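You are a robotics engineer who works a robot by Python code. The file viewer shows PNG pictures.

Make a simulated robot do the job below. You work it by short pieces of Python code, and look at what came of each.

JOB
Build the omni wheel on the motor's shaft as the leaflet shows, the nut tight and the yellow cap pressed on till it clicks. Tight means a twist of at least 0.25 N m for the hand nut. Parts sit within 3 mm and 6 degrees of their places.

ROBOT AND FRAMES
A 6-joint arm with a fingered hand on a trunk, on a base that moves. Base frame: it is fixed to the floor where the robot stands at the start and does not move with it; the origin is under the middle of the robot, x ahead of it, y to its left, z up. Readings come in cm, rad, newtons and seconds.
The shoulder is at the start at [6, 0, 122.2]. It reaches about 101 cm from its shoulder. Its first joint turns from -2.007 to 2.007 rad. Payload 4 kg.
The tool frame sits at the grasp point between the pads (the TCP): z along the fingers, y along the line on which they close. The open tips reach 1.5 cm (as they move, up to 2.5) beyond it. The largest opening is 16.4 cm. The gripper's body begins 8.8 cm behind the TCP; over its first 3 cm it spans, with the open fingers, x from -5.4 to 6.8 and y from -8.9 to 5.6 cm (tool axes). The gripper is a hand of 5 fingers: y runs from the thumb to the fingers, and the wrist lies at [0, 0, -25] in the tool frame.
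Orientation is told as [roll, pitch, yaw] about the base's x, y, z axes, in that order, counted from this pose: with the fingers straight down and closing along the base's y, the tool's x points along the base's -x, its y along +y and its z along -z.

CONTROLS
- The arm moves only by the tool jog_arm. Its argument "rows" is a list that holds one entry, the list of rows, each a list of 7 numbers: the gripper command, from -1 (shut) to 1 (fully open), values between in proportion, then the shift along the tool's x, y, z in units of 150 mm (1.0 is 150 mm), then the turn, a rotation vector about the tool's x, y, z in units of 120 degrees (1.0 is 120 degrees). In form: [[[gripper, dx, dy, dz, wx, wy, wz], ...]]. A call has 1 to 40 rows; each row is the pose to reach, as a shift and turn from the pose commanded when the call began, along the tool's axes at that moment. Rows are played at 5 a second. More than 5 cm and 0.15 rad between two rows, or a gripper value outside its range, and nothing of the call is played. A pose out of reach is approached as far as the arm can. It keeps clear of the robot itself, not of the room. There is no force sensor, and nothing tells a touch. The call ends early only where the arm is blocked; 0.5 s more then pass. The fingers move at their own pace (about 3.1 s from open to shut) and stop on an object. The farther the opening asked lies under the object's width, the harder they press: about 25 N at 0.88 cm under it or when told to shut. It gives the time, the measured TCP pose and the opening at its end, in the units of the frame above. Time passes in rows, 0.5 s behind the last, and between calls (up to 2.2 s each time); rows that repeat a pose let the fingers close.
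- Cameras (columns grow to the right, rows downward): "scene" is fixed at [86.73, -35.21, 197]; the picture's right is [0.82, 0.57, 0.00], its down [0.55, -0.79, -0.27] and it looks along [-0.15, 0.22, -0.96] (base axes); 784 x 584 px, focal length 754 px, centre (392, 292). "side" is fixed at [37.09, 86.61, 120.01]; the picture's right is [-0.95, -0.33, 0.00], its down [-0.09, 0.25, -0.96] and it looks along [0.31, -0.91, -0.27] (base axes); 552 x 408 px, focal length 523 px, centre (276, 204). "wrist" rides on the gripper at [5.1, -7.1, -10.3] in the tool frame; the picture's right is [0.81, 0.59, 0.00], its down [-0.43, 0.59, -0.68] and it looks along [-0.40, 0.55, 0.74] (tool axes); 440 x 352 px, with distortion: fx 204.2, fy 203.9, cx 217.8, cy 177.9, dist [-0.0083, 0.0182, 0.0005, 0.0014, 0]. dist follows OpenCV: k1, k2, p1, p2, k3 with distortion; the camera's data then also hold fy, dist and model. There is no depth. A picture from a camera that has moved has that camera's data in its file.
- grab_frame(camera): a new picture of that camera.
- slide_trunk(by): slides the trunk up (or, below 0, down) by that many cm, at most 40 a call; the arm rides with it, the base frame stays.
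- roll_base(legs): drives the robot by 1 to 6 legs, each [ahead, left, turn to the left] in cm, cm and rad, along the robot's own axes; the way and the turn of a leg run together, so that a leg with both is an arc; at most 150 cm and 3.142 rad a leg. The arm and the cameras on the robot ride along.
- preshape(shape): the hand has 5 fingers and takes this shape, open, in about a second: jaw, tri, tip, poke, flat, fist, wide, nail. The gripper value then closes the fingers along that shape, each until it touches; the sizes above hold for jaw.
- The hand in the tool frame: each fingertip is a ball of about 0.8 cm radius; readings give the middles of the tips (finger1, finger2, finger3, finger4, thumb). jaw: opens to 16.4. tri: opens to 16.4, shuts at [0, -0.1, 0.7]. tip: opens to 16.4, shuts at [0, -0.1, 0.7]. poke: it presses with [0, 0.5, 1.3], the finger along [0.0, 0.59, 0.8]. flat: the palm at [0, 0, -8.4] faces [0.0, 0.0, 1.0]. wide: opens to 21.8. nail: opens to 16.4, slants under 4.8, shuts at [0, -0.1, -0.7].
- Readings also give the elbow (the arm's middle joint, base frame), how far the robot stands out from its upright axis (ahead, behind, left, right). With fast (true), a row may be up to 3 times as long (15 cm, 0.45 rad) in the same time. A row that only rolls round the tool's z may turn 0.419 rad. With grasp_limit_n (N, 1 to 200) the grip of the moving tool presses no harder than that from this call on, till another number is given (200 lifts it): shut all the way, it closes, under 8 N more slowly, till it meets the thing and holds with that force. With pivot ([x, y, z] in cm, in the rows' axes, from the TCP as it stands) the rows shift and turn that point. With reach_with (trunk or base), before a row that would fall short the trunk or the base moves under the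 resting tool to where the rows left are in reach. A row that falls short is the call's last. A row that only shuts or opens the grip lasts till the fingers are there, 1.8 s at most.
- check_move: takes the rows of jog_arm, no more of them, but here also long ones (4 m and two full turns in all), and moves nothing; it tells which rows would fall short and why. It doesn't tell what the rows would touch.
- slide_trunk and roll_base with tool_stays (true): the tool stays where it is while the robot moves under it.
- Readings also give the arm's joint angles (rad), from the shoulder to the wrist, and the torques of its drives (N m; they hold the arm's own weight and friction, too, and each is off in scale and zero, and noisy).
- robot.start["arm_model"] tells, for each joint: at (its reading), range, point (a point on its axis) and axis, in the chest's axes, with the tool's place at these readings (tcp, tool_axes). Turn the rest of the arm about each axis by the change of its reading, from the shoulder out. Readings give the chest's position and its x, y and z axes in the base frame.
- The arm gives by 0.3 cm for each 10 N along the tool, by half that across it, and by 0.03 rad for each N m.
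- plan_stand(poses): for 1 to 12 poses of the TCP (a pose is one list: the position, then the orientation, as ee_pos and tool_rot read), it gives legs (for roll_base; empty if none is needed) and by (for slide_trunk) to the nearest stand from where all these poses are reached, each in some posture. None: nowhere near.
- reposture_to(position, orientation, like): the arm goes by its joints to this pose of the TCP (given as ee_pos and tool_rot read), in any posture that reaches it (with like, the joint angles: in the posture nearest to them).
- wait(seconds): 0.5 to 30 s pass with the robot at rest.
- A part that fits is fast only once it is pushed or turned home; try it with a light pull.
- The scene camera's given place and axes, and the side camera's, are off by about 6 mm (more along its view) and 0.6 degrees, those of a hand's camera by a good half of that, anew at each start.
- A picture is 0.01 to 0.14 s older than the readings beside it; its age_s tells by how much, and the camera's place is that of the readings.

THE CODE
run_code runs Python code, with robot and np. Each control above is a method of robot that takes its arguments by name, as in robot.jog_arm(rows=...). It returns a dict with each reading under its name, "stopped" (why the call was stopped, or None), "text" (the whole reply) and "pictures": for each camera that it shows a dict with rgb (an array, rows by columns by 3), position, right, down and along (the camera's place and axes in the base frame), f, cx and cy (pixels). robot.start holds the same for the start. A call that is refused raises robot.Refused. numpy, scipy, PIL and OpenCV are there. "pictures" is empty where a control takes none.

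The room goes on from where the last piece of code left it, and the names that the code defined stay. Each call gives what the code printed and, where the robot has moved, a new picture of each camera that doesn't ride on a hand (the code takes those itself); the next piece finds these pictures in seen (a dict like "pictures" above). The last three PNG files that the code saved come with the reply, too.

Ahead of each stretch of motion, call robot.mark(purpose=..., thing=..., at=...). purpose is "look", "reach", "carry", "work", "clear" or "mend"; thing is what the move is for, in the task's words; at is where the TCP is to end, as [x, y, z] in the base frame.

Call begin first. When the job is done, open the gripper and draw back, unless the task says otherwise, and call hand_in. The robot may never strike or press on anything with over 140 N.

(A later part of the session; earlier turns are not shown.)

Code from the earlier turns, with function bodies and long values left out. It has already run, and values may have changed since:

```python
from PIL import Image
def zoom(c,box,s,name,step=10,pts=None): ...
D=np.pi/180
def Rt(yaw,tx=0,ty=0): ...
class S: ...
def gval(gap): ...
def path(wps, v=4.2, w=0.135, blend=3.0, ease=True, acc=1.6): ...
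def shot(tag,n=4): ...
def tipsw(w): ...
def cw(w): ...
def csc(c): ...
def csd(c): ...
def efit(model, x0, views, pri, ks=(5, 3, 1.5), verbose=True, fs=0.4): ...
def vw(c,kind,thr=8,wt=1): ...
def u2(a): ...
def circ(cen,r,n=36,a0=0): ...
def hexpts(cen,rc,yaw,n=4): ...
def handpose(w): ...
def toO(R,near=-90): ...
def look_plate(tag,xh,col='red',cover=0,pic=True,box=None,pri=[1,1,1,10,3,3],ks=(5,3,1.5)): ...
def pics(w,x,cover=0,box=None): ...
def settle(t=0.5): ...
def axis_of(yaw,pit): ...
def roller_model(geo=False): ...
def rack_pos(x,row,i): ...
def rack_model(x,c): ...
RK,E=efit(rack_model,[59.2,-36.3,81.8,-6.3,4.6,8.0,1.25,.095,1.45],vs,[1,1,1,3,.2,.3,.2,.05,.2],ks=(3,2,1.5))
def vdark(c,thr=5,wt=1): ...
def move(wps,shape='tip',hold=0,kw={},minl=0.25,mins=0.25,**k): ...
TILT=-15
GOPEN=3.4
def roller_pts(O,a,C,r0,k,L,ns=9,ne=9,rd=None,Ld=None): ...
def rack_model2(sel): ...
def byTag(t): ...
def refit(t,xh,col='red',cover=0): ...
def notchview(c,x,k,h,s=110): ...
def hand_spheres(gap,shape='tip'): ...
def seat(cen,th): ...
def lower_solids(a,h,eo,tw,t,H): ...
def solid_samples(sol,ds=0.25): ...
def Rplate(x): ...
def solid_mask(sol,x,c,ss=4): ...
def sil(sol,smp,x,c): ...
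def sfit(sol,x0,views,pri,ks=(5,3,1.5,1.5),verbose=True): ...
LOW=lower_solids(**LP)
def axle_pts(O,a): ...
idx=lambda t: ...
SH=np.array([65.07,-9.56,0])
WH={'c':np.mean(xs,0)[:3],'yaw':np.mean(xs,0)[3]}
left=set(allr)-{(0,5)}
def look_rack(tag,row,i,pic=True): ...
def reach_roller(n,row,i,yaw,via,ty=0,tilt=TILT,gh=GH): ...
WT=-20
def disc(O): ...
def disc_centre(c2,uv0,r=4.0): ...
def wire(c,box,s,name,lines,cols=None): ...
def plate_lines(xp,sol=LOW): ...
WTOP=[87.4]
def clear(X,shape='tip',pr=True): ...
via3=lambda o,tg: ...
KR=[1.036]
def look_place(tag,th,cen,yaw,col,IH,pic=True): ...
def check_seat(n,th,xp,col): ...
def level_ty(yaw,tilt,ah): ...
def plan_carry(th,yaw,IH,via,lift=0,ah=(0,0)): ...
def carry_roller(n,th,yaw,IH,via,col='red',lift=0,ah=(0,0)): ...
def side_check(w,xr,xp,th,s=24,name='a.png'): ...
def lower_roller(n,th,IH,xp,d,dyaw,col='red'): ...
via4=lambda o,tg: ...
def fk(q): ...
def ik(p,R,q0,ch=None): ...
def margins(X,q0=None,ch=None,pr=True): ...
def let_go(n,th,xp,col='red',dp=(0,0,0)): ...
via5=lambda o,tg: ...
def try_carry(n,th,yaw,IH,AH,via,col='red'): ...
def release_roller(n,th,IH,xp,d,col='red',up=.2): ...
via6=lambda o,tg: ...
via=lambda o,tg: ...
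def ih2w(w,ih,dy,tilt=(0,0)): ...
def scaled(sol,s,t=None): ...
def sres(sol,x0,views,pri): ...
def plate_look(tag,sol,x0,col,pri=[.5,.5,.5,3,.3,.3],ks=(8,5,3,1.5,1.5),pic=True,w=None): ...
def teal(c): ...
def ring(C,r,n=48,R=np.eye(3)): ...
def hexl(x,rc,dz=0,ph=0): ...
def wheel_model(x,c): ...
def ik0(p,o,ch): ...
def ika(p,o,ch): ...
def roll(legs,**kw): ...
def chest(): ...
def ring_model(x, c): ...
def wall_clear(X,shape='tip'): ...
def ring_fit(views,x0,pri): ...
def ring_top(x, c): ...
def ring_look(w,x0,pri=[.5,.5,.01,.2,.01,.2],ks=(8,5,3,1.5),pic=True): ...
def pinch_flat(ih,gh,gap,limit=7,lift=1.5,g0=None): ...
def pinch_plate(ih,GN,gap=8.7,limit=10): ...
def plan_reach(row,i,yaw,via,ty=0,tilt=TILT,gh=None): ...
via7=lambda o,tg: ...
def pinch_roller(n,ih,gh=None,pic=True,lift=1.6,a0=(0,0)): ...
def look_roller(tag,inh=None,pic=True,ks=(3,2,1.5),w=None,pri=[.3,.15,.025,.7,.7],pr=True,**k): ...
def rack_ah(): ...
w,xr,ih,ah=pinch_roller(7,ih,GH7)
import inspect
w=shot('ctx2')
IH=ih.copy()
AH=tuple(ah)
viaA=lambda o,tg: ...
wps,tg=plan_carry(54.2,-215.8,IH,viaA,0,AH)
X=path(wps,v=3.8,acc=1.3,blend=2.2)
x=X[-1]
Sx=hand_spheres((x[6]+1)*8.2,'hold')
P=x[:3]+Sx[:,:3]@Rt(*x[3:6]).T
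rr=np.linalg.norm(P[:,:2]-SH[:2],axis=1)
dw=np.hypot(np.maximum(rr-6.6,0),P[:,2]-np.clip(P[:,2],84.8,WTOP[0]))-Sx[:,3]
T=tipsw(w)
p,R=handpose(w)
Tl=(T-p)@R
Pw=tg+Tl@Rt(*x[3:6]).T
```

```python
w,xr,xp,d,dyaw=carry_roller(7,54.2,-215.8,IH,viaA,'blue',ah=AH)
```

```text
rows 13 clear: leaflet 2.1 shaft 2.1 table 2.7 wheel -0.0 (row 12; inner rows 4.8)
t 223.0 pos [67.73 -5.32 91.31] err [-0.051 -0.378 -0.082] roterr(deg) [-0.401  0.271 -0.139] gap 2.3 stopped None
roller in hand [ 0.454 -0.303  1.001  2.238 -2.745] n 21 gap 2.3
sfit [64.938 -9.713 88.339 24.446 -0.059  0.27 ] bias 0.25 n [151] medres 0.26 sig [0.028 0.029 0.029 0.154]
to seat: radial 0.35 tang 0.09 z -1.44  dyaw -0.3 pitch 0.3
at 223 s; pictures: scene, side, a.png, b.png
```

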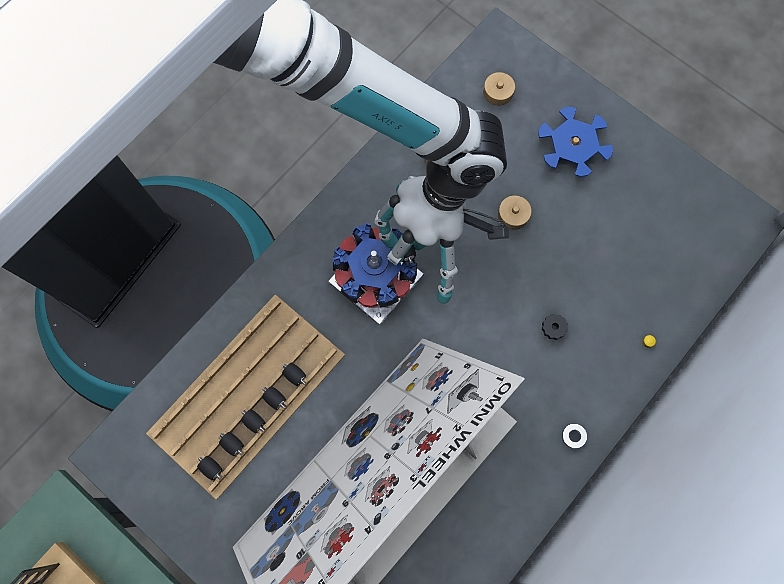

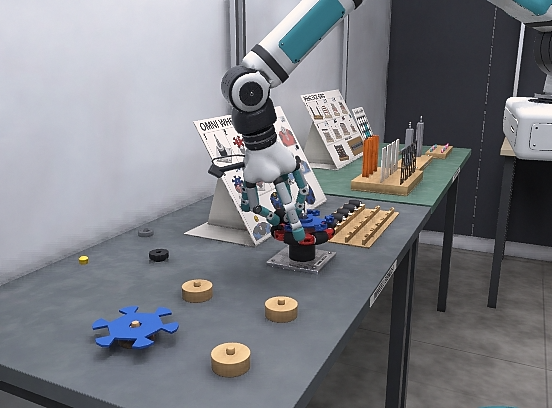

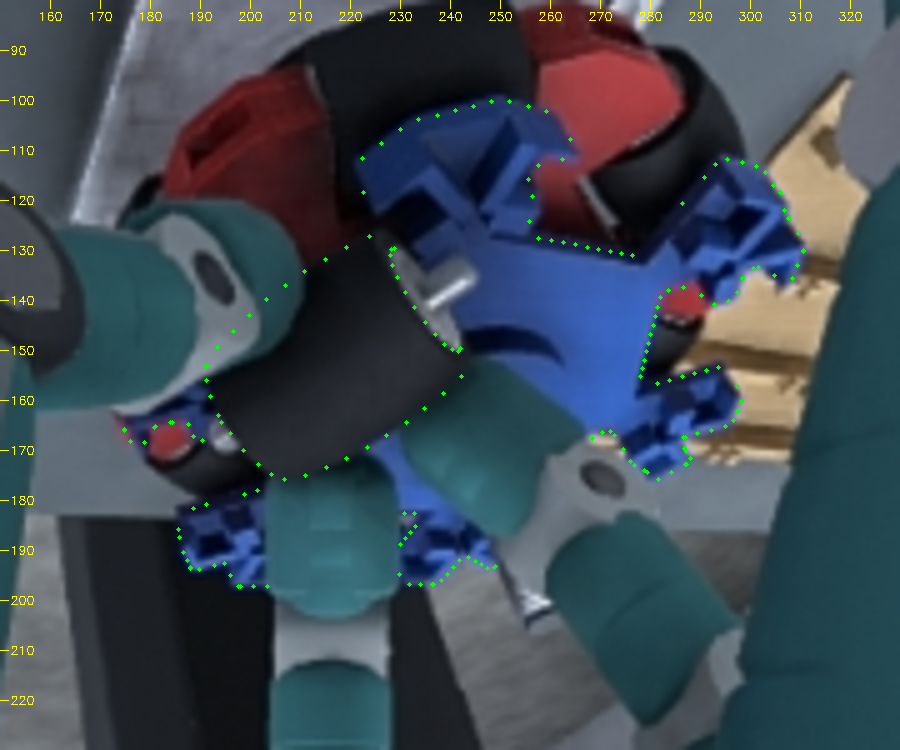

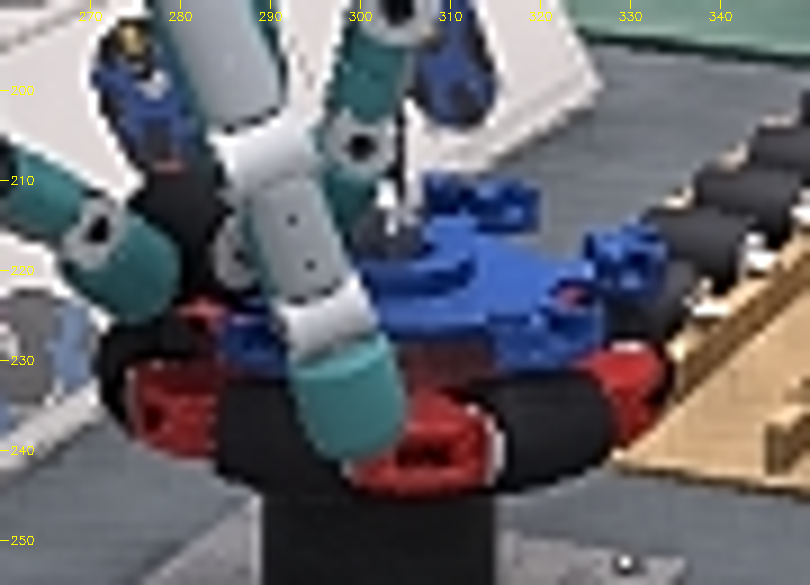

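```python
print(handpose(w)[0],S.p)
w,xr,xp,d,dyaw=look_place('r7e2',54.2,xp[:3],xp[3],'blue',IH); print(handpose(w)[0],d)
print([ (np.array(l[3]['ee_pos'])-l[0]).round(2).tolist() for l in S.log[-25:]])
```

```text
[67.817 -5.235 91.351] [67.781 -4.942 91.392]
roller in hand [ 0.454 -0.304  1.001  2.213 -2.741] n 21 gap 2.3
sfit [64.962 -9.689 88.369 24.507 -0.019  0.225] bias 0.16 n [152] medres 0.269 sig [0.028 0.027 0.029 0.145]
to seat: radial 0.38 tang 0.09 z -1.41  dyaw -0.2 pitch 0.3
[67.817 -5.235 91.351] [ 0.148  0.366 -1.407]
[[-0.04, 0.16, -0.08], [0.03, 0.07, 0.02], [-0.04, 0.03, -0.02], [-0.02, -0.09, 0.08], [0.17, -0.01, -0.05], [-0.74, 0.57, -0.06], [0.03, -0.09, -0.26], [0.0, 0.04, 0.09], [0.02, 0.11, -0.02], [-0.01, 0.02, -0.16], [0.01, -0.14, 0.03], [-0.01, -0.1, -0.02], [0.14, -0.27, -0.01], [0.13, 0.03, -0.19], [0.03, -0.06, 0.02], [-0.03, 0.01, -0.04], [0.01, -0.22, 0.12], [0.13, -0.21, -0.08], [0.05, -0.13, 0.13], [0.05, 0.06, -0.12], [-0.08, -0.01, 0.05], [-0.13, -0.14, 0.01], [0.19, -0.2, -0.24], [0.17, -0.21, -0.16], [-0.05, -0.38, -0.08]]
at 223 s; pictures: a.png, b.png
```

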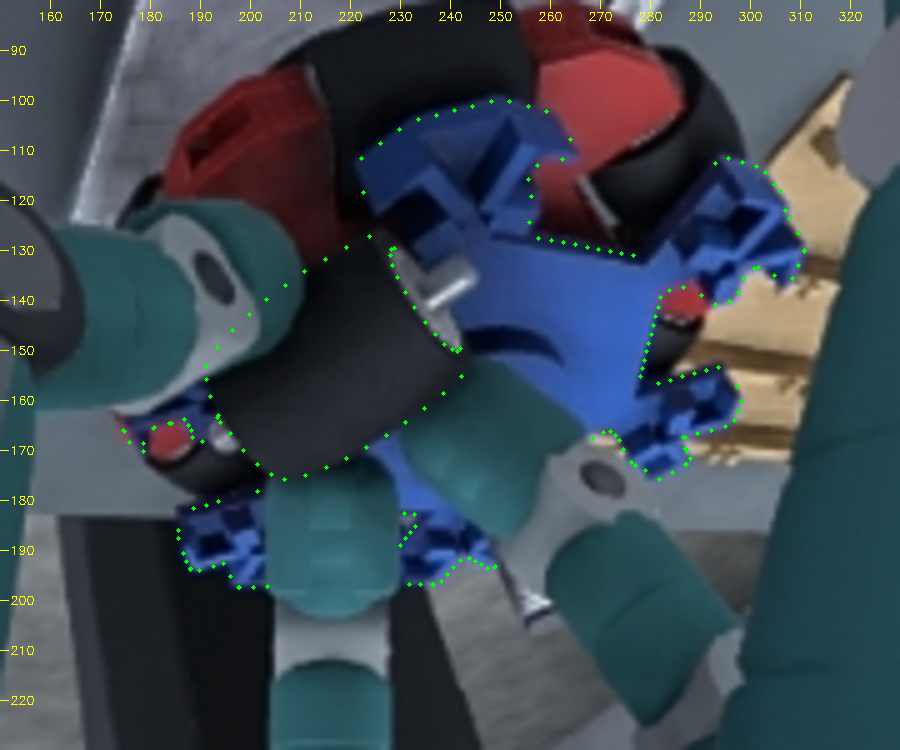

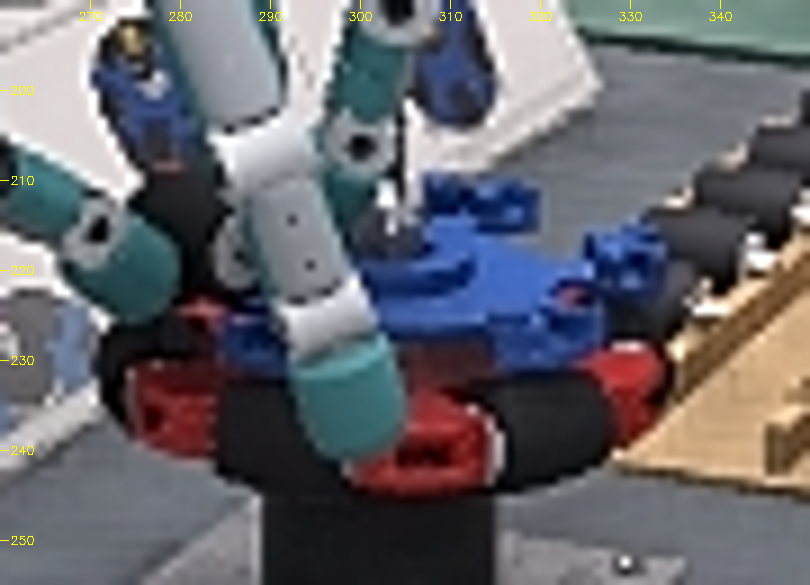

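```python
w0=byTag('ctx2'); c2=csd(w0['side']); c3=csc(w0['scene'])
xs_,pp=sfit(LOW,[65.04,-9.5,88.17,24.2,0,0],[vw(c2,'blue'),vw(c3,'blue')],[.5,.5,.5,3,.3,.3],ks=(2.5,2,1.5,1.5))
zoom(c2,(262,195,345,250),12,'c.png',pts=pp[0])
side_check(w,xr,xp,54.2)
xw,E=efit(wheel_model,[64.9,-9.7,85.87,-5.3],[vdark(cw(w))],[.5,.5,.5,2],ks=(4,2,1.5))
for k in ('blue',):
  for thr in (8,14,20):
    sfit(LOW,[*xp[:4],0,0],[vw(cw(w),k,thr)],[.5,.5,.3,3,1,1],ks=(3,1.5,1.5))
sfit(LOW,[xp[0]-.05,xp[1]-.1,88.2,xp[3],0,0],[vw(cw(w),'blue')],[.5,.5,.003,3,1,1],ks=(3,1.5,1.5))
```

```text
sfit [65.009 -9.513 88.291 24.59  -0.529 -0.223] bias 0.01 n [199, 299] medres 0.226 sig [0.007 0.008 0.011 0.097]
fit [65.129 -9.551 86.085 -5.371] n [106] medres 0.238
sfit [64.964 -9.687 88.371 24.476 -0.029  0.228] bias 0.14 n [149] medres 0.273 sig [0.028 0.027 0.029 0.146]
sfit [64.951 -9.696 88.362 24.435 -0.023  0.15 ] bias 0.19 n [129] medres 0.254 sig [0.031 0.029 0.034 0.163]
sfit [64.964 -9.675 88.419 24.611  0.023 -0.037] bias -0.06 n [93] medres 0.163 sig [0.031 0.037 0.041 0.21 ]
sfit [64.824 -9.838 88.201 24.329 -0.453  0.503] bias 0.43 n [146] medres 0.299 sig [0.012 0.011 0.003 0.127]
at 223 s; pictures: c.png, a.png
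```

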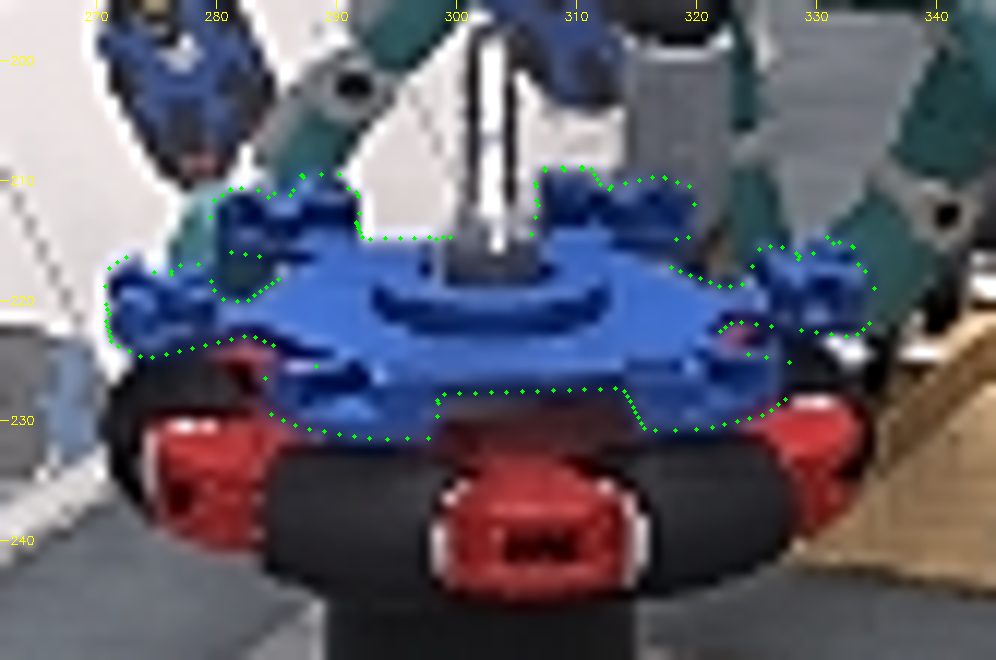

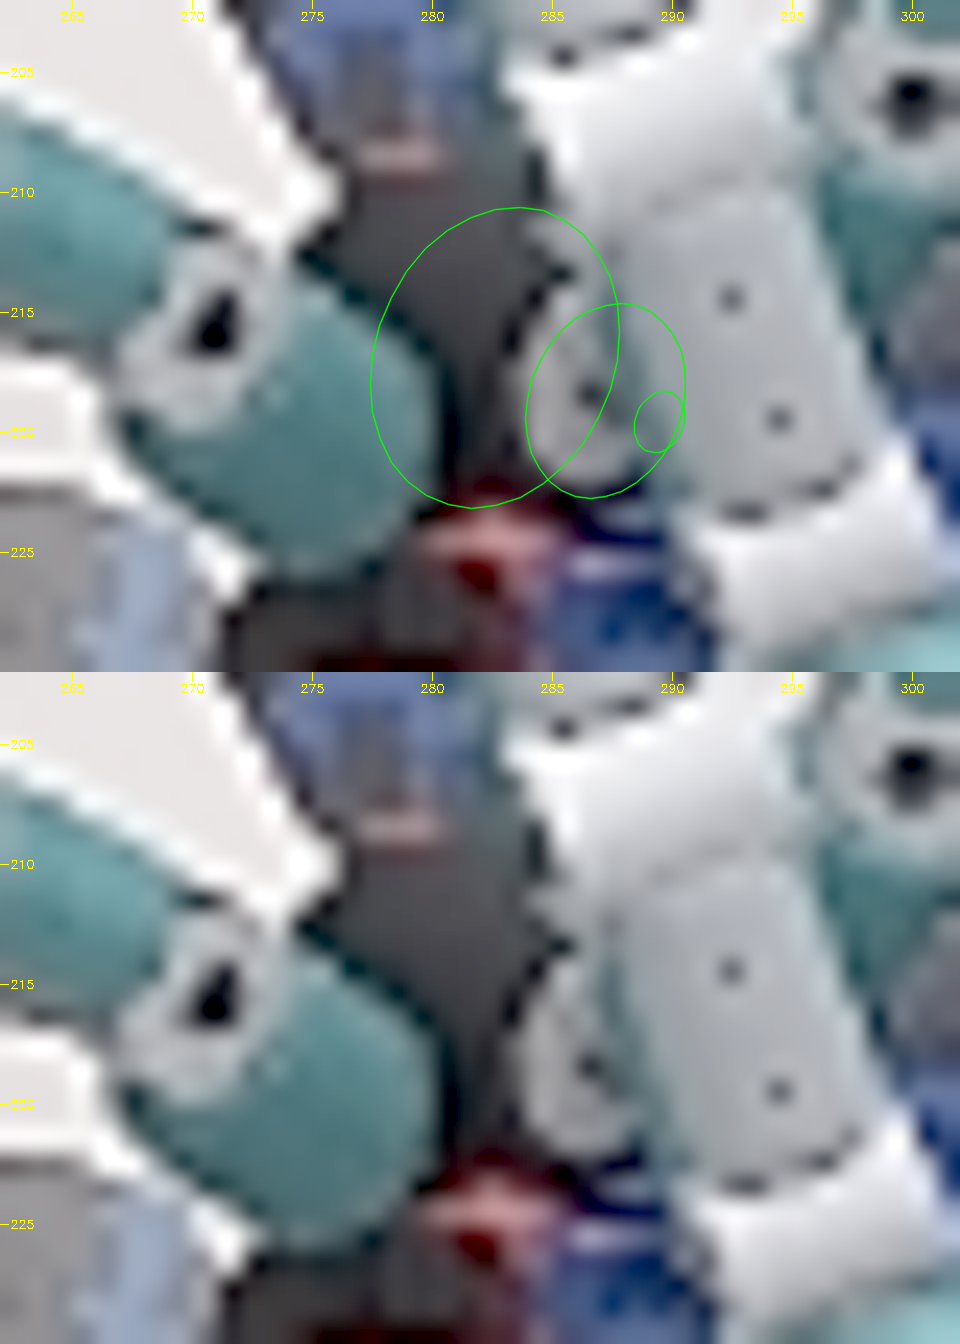

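```python
WH['c']=np.array([65.05,-9.55,88.32]); WH['yaw']=24.4; WTOP[0]=89.1
w,xr,xp,d,dyaw=lower_roller(7,54.2,IH,xp,d*[.85,.85,1],dyaw,'blue'); side_check(w,xr,xp,54.2,name='c.png')
```

```text
t 223.9 pos [67.88 -4.8  90.55] err [-0.027 -0.169 -0.185] roterr(deg) [-0.401  0.271  0.002] gap 2.3 stopped None
roller in hand [ 0.458 -0.285  1.002  3.171 -2.771] n 19 gap 2.3
sfit [64.928 -9.737 88.298 24.497 -0.171  0.219] bias 0.38 n [154] medres 0.25 sig [0.027 0.028 0.026 0.137]
to seat: radial -0.10 tang -0.01 z -0.76  dyaw -1.1 pitch 0.7
at 224 s; pictures: scene, side, a.png, b.png, c.png
```

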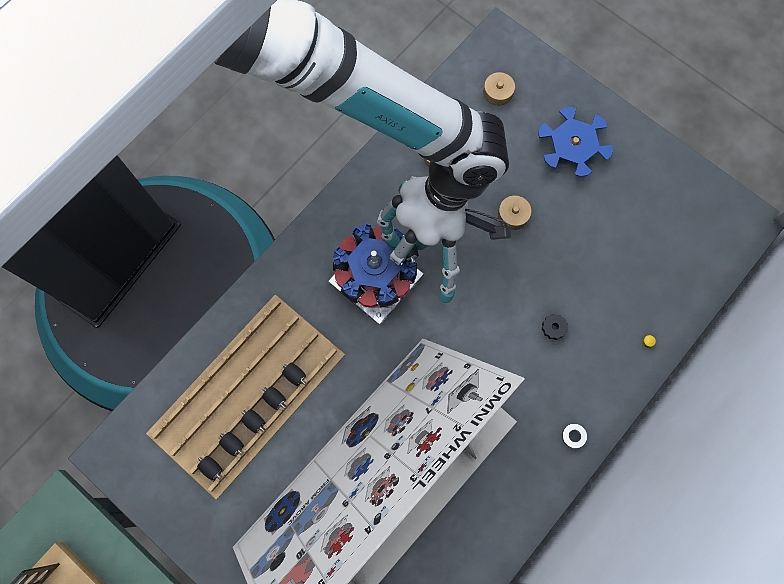

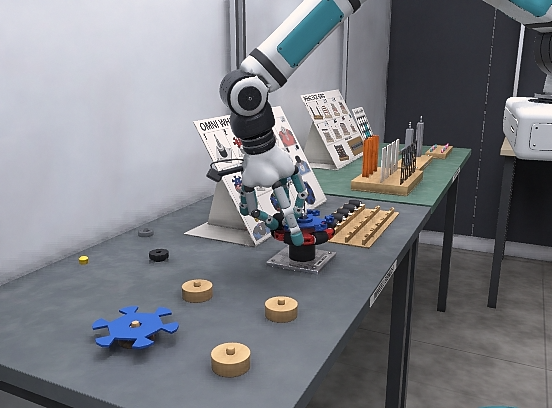

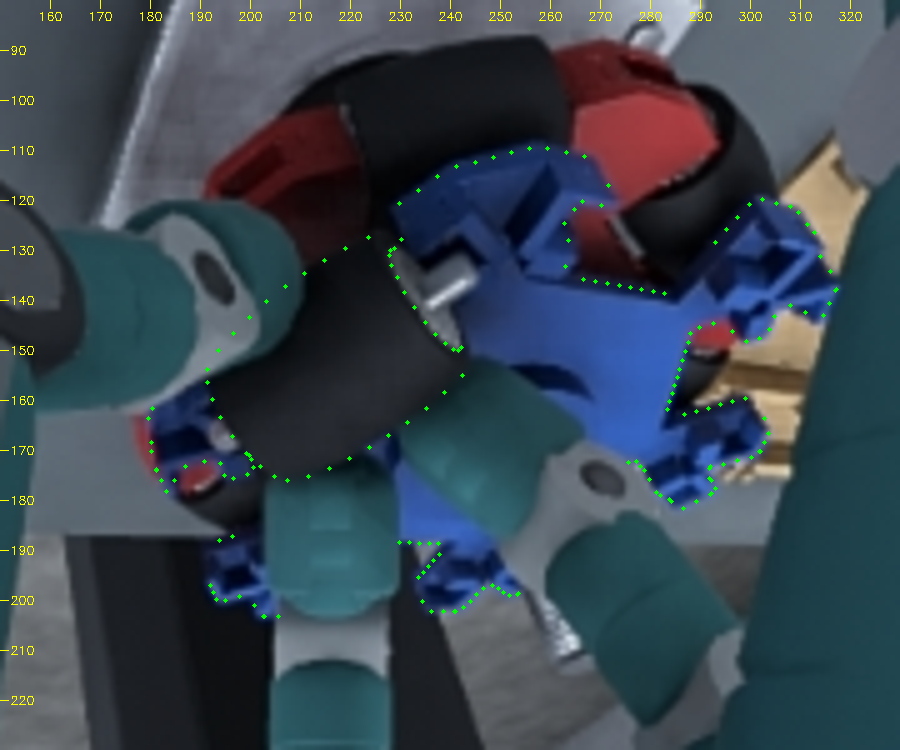

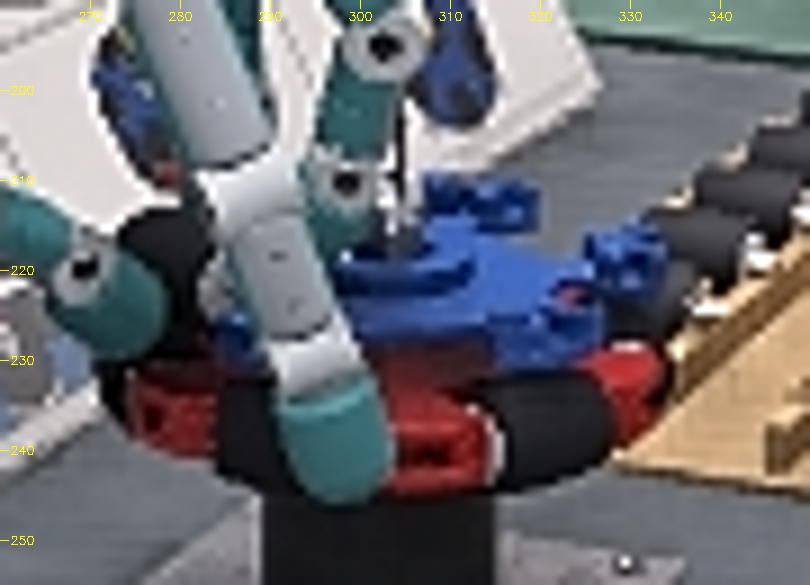

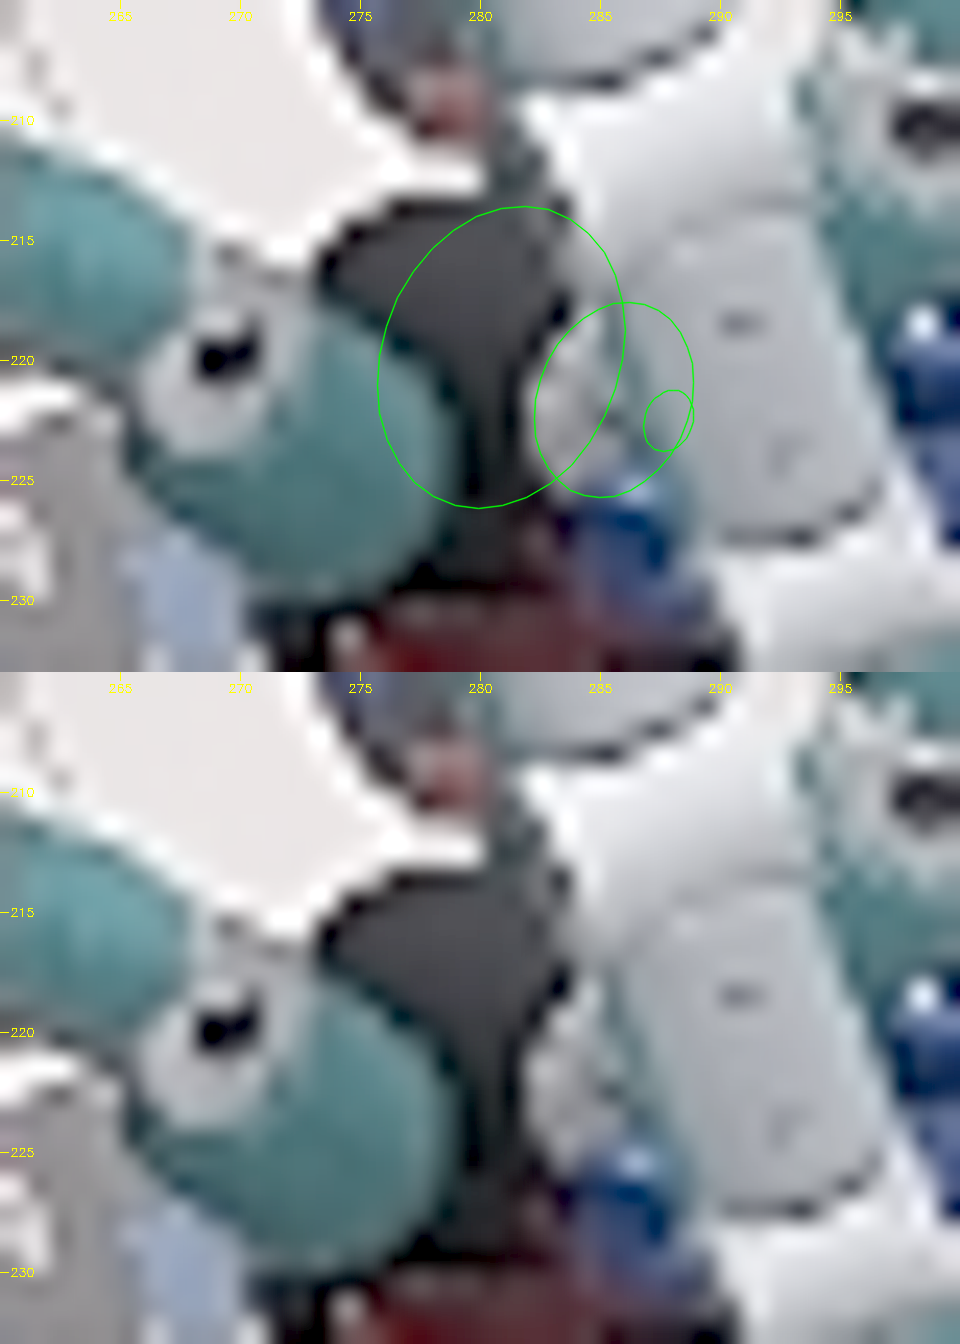

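```python
res=release_roller(7,54.2,IH,xp,d-.02*u2(54.2),'blue')
```

```text
t 224.6 pos [67.81 -4.98 89.99] err [-0.032 -0.243 -0.183] roterr(deg) [-0.401  0.271  0.002] gap 2.38 stopped None
roller in hand [ 0.424 -0.284  0.999  2.017 -3.156] n 19 gap 2.38
sfit [64.811 -9.82  88.342 24.436 -0.159  0.423] bias 0.32 n [153] medres 0.258 sig [0.025 0.022 0.024 0.134]
to seat: radial -0.02 tang 0.07 z -0.13  dyaw 0.0 pitch 0.7
t 226.9 pos [68.36 -4.04 92.89] err [ 0.025 -0.216 -0.098] roterr(deg) [-0.279  0.309  0.079] gap 3.23 stopped None
sfit [64.917 -9.692 88.307 24.153 -0.345  0.226] bias 0.18 n [197] medres 0.224 sig [0.024 0.02  0.027 0.13 ]
fit [ 68.034  -5.532  88.569 143.853   1.303] n [30] medres 0.108
seated? radial -0.05 tang -0.09 (if z is right), pitch 1.3
at 227 s; pictures: scene, side, a.png, b.png
```

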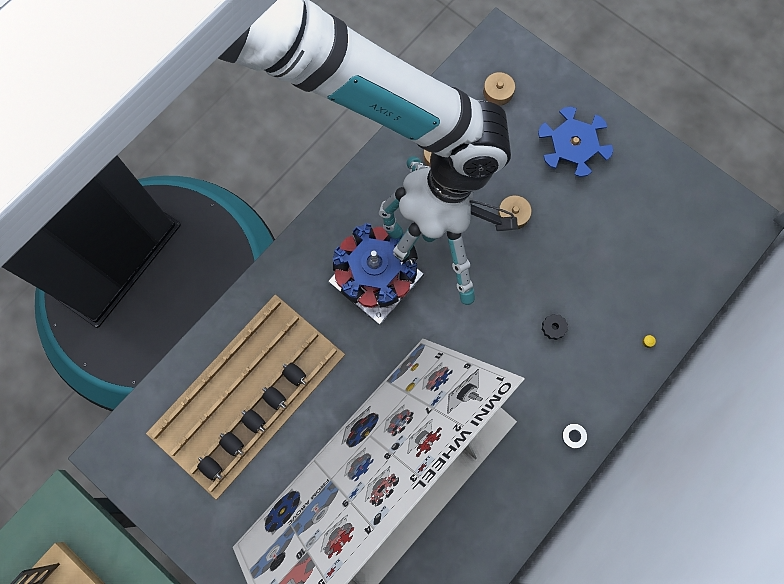

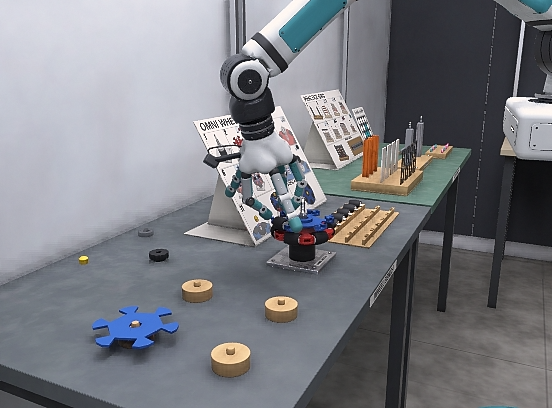

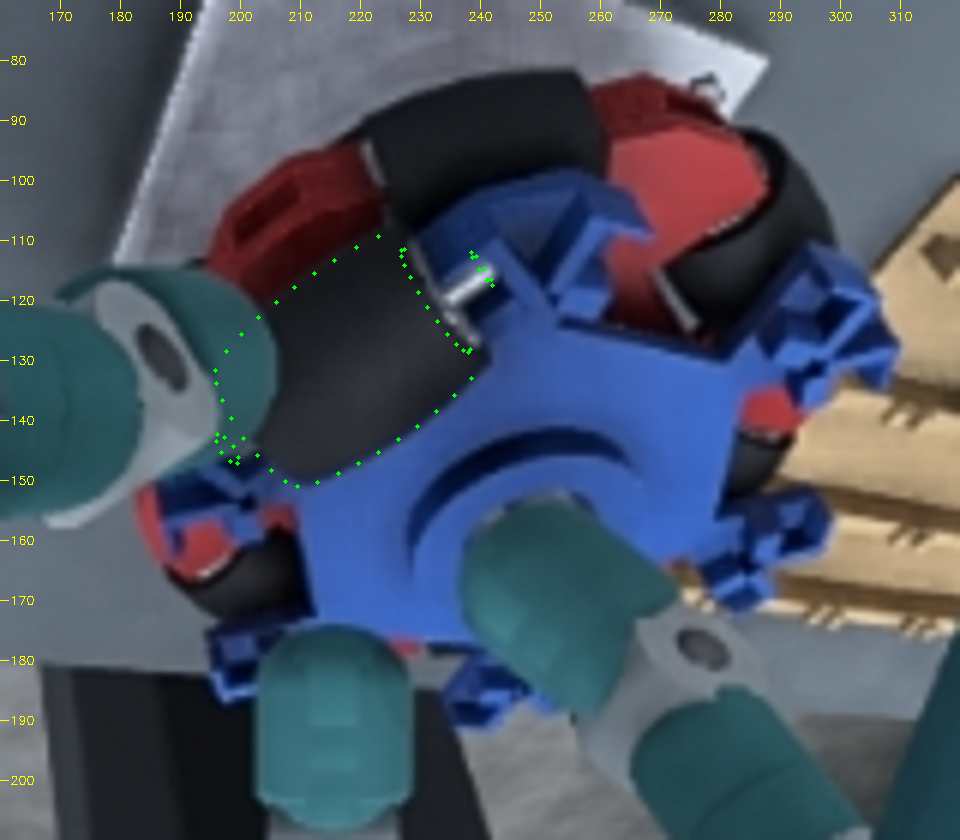

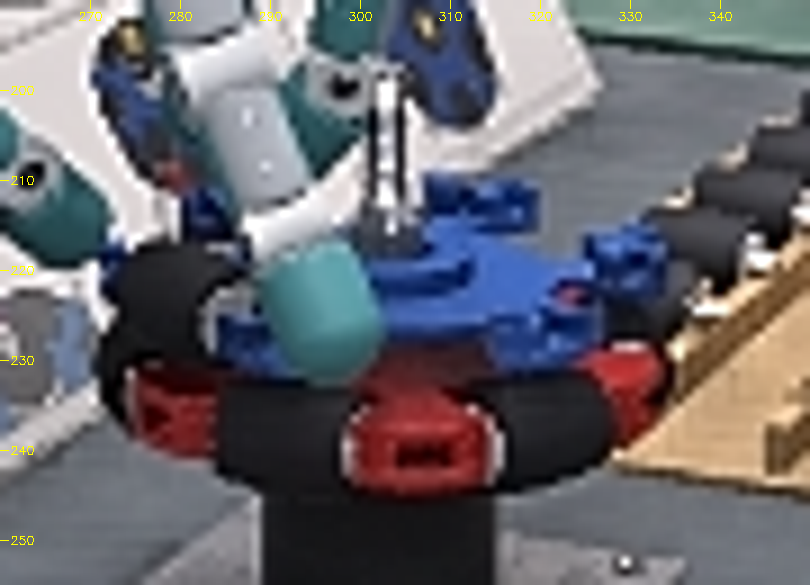

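```python
WTOP[0]=90.0
G8=np.array([-.08,-.17,1.05])
via8=lambda o,tg:[(np.array([68.3,-3.6,97.6]),(-213,-15,3)),(np.array([65,-16,98.]),(-197,-13,3)),(np.array([63.6,-26.5,95.]),(-188,-14,4))]
print(plan_reach(1,1,RK[3]-180,via8,ty=4,gh=G8))
```

```text
[ 63.855 -29.617  82.865]
rows 14 clear: leaflet 0.3 shaft 2.7 table 0.4 wheel 2.6 (row 0; inner rows 4.6)
joint margins [1.43 0.83 9.   0.51 2.16 0.31 0.18] max step [0.07 0.09 0.   0.14 0.08 0.08 0.11] ik err 0.00 end [-0.11  0.81  0.    1.99 -0.7   0.42  2.44]
min j6 0.42
True
at 227 s; pictures: none, as the robot has not moved
```

```python
O=rack_pos(RK,1,1); o=np.array([RK[3]-180,TILT,4]); R=Rt(*o); tg=O-R@G8; g=gval(GOPEN)
X=path([(p,oo,g) for p,oo in via8(o,tg)]+[(tg-R[:,2]*6.5,o,g),(tg-R[:,2]*2.8,o,g,2)],blend=2.5); clear(X)
w,ih=reach_roller(8,1,1,RK[3]-180,via8,ty=4,gh=G8)
```

```text
rows 12 clear: leaflet 1.8 shaft 2.9 table 3.1 wheel 2.5 (row 0; inner rows 4.8)
rows 12 clear: leaflet 1.8 shaft 2.9 table 3.1 wheel 2.5 (row 0; inner rows 4.8)
t 229.8 pos [ 63.71 -29.14  85.46] err [-0.031 -0.263 -0.103] roterr(deg) [-0.005  0.313 -0.005] gap 3.41 stopped None
rack fit [ 63.913 -29.585  81.808] roller [-0.001 -0.001  0.001] n 32 in hand [-0.103 -0.508  3.632]
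at 230 s; pictures: scene, side, a.png
```

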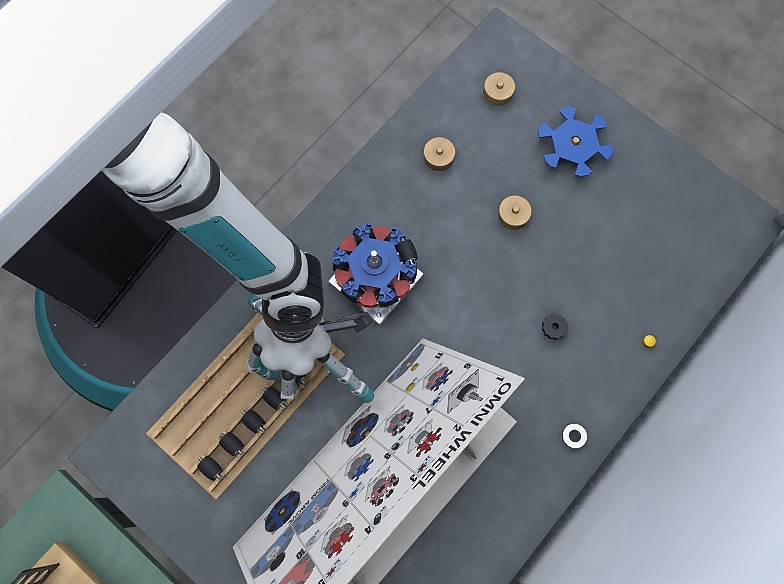

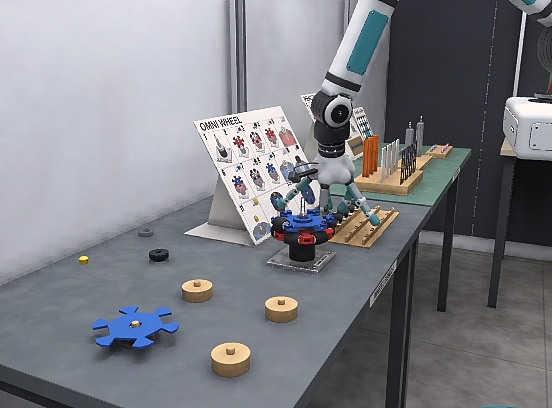

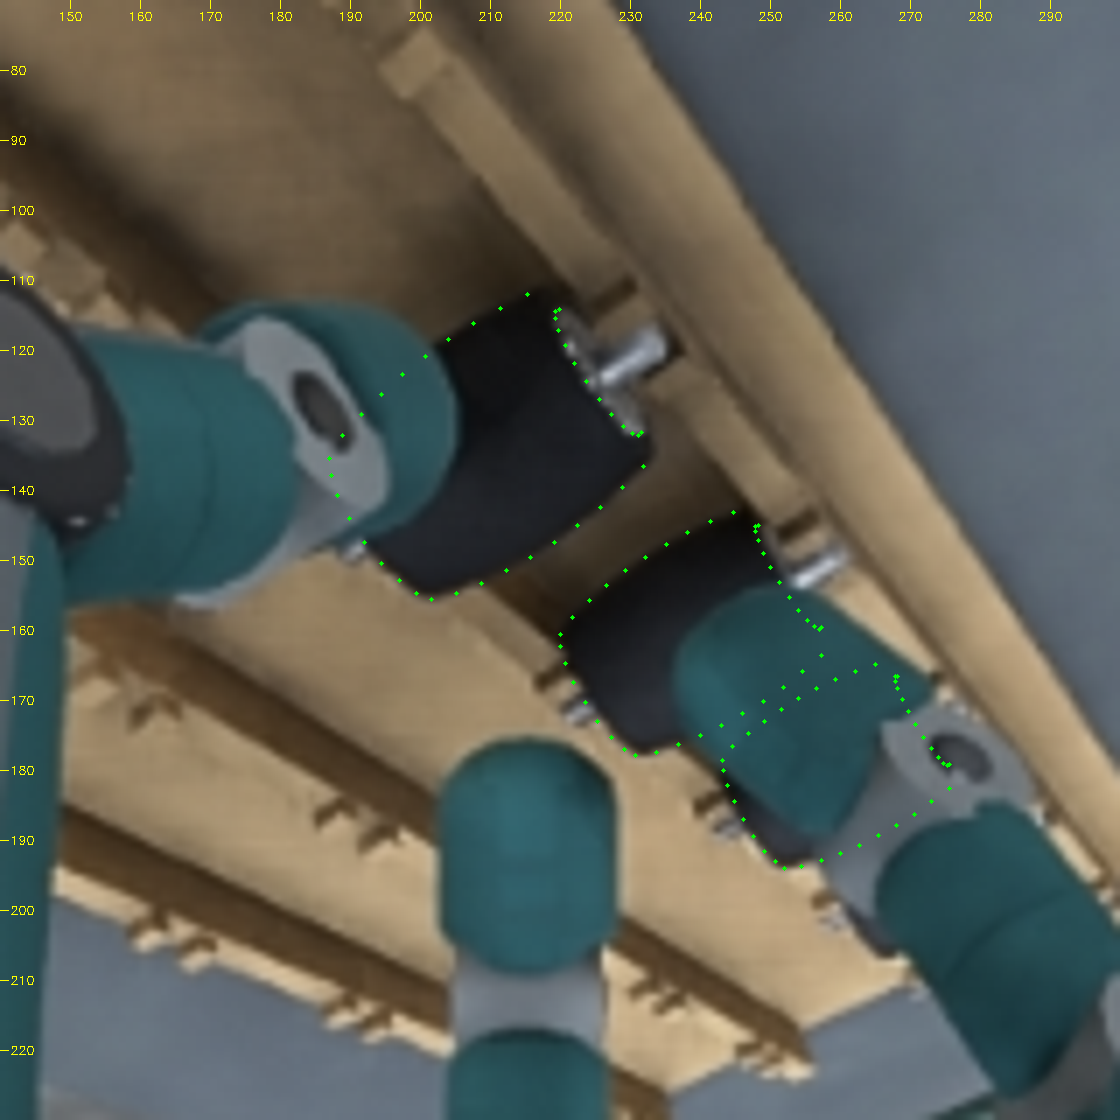

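```python
AHP=rack_ah(); w,xr,ih,ah=pinch_roller(8,ih,G8); left.discard((1,1)); IH=ih.copy(); AH=tuple(ah); AHP=list(ah)
viaB=lambda o,tg:[(np.array([62.0,-28.5,91.5]),(-180,-15,3)),(np.array([57.5,-17,95.5]),(-128,-18,0)),(tg+[-.6,-.6,5.2],o)]
wps,tg=plan_carry(174.2,-95.8,IH,viaB,0,AH); print(tg,wps[-1]); X=path(wps,v=3.8,acc=1.3,blend=2.2); clear(X,'hold'); Q,m,e=margins(X); print(Q[:,5].min())
```

```text
t 232.9 pos [ 63.87 -29.5   84.51] err [ 0.01  -0.266 -0.076] roterr(deg) [-0.005  0.313 -0.005] gap 2.3 stopped None
[[9.21, -3.01, 0.43], [1.08, 1.46, 0.74], [-1.01, 1.59, 0.58], [-9.89, -3.13, 0.07], [-0.08, -1.93, 0.54]]
roller in hand [-0.15  -0.14   0.999  0.906 -1.694] n 24 gap 2.3
[59.63  -8.881 89.821] (array([59.63 , -8.881, 91.521]), array([-96.764, -20.   ,   2.023]), np.float64(-0.8292682926829268), 1.5)
rows 16 clear: leaflet 2.1 shaft 0.2 table 2.7 wheel -0.7 (row 15; inner rows 1.3)
joint margins [1.43 0.68 9.   0.24 1.65 0.91 0.62] max step [0.04 0.1  0.   0.06 0.13 0.05 0.13] ik err 0.00 end [-0.53  0.5   0.    2.27 -1.21  0.19  1.82]
0.19166953641832177
at 233 s; pictures: scene, side, a.png
```

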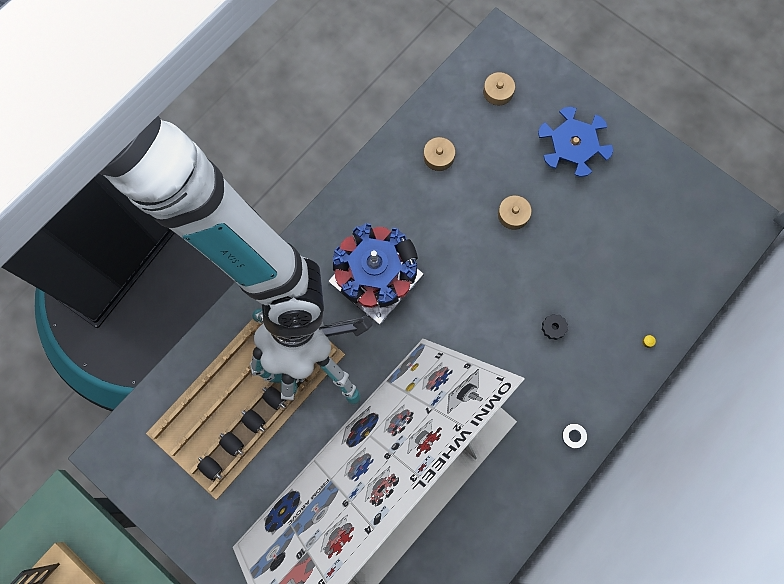

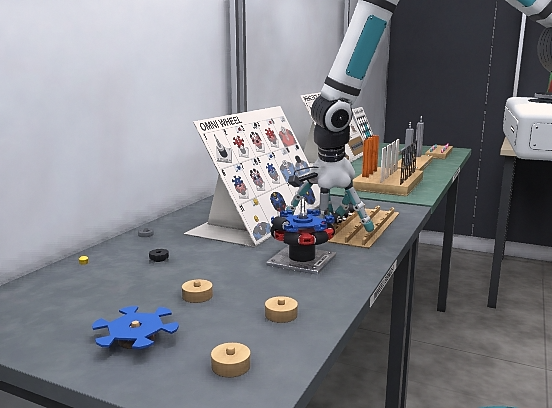

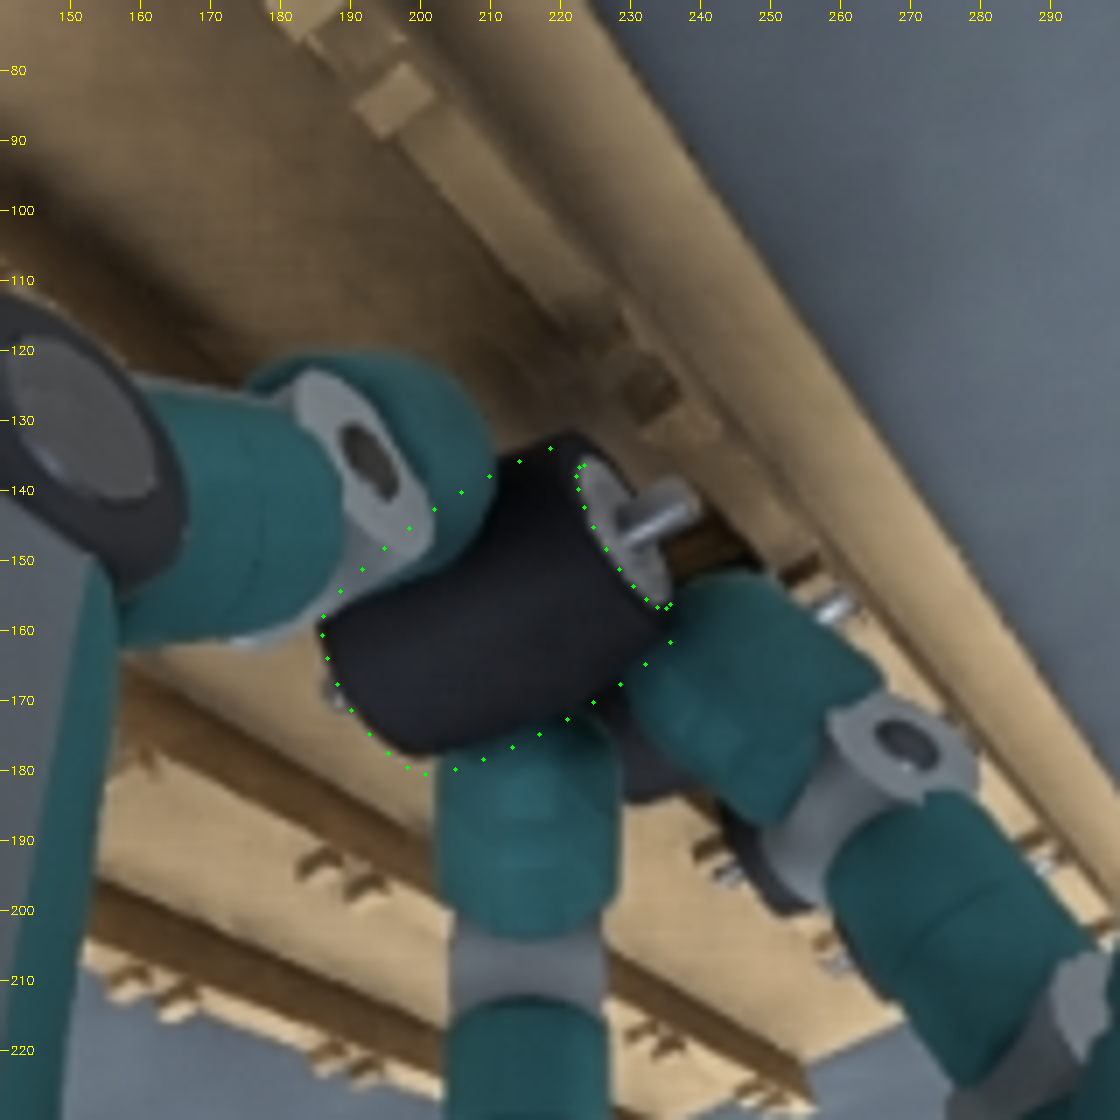

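```python
AHP=[0,-3]
w,xr,ih,ah=look_roller('r8c2',inh=[-.12,-.27],ks=(3,2,1.5),pri=[.3,.15,.025,3,3])
```

```text
roller in hand [-0.088 -0.272  1.001 -0.154  1.683] n 24 gap 2.3
at 233 s; pictures: a.png
```

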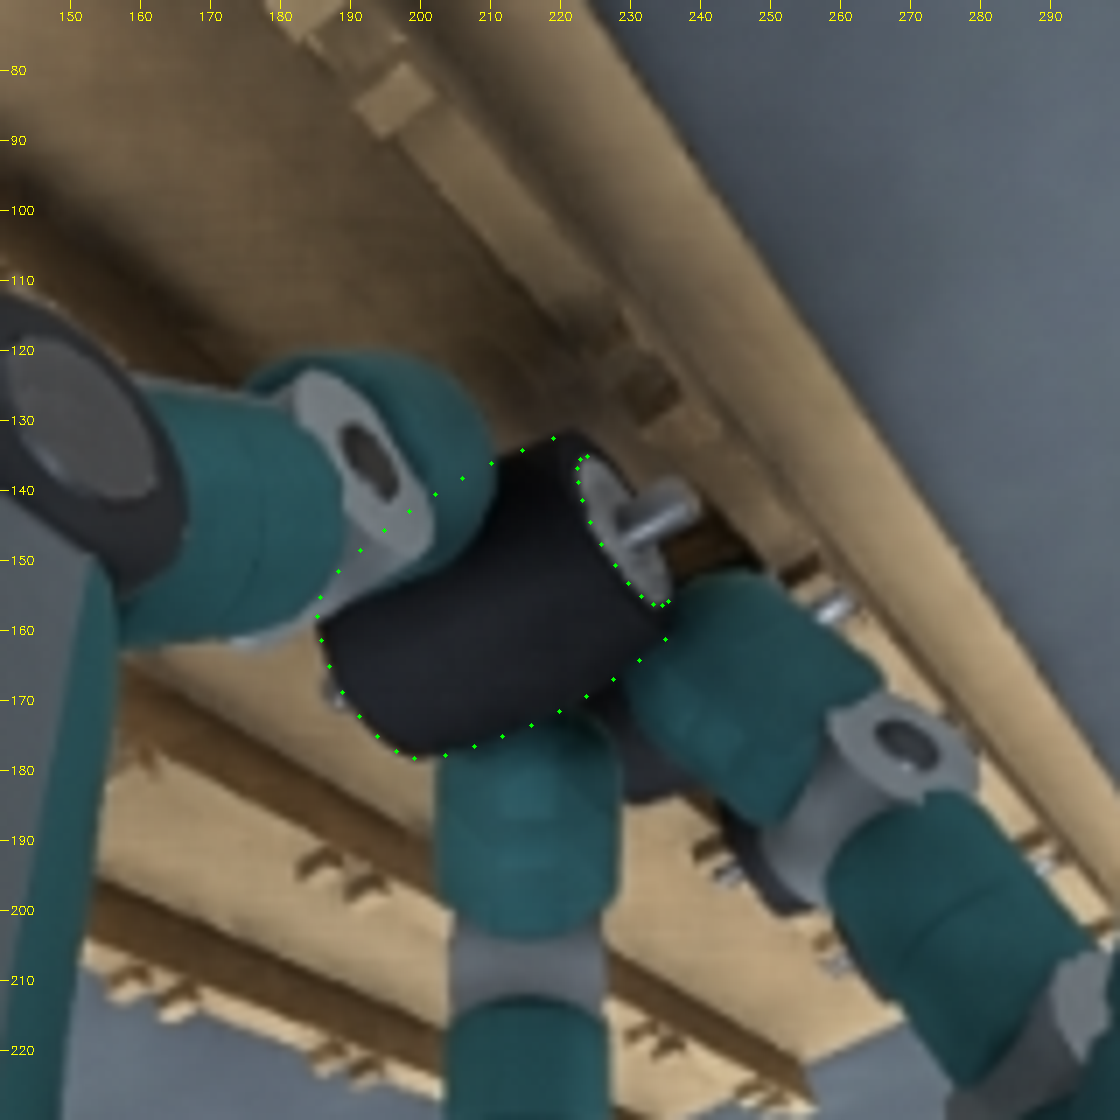

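```python
def roller_lines(O,a):
    b=np.cross(a,[0,0,1]); b/=np.linalg.norm(b); n=np.cross(b,a); t=np.linspace(0,2*np.pi,33)
    rg=lambda r,s:O+s*a+r*(np.outer(np.cos(t),b)+np.outer(np.sin(t),n))
    return [rg(.8,-1.49),rg(.2,-2.25),rg(.2,2.25),rg(1.06,1.49),rg(1.06,-1.49)]
def ax_show(w,hyps,box=(178,122,248,186),s=10):
    c=cw(w); p,R=handpose(w); out=[]
    for ih_,ah_ in hyps:
        a=R@np.array([-1,ah_[0]*D,ah_[1]*D]); a/=np.linalg.norm(a)
        out.append(wire(c,box,s,'a.png',roller_lines(p+R@np.array(ih_),a)))
    Image.fromarray(np.hstack(out)).save('a.png')
hy=[(ih,ah)]
for a2 in (-4,):
    AHP=[3,a2]; _,_,i2,a_=look_roller('',inh=ih,w=w,pri=[.3,.15,.025,3,.01],pic=False); hy.append((i2,a_))
ax_show(w,hy); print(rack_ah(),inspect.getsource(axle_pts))
```

```text
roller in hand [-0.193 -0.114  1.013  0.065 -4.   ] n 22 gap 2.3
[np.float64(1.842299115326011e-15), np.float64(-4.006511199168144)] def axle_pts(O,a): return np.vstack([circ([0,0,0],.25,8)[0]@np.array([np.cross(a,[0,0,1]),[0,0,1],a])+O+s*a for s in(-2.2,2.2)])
at 233 s; pictures: a.png
```

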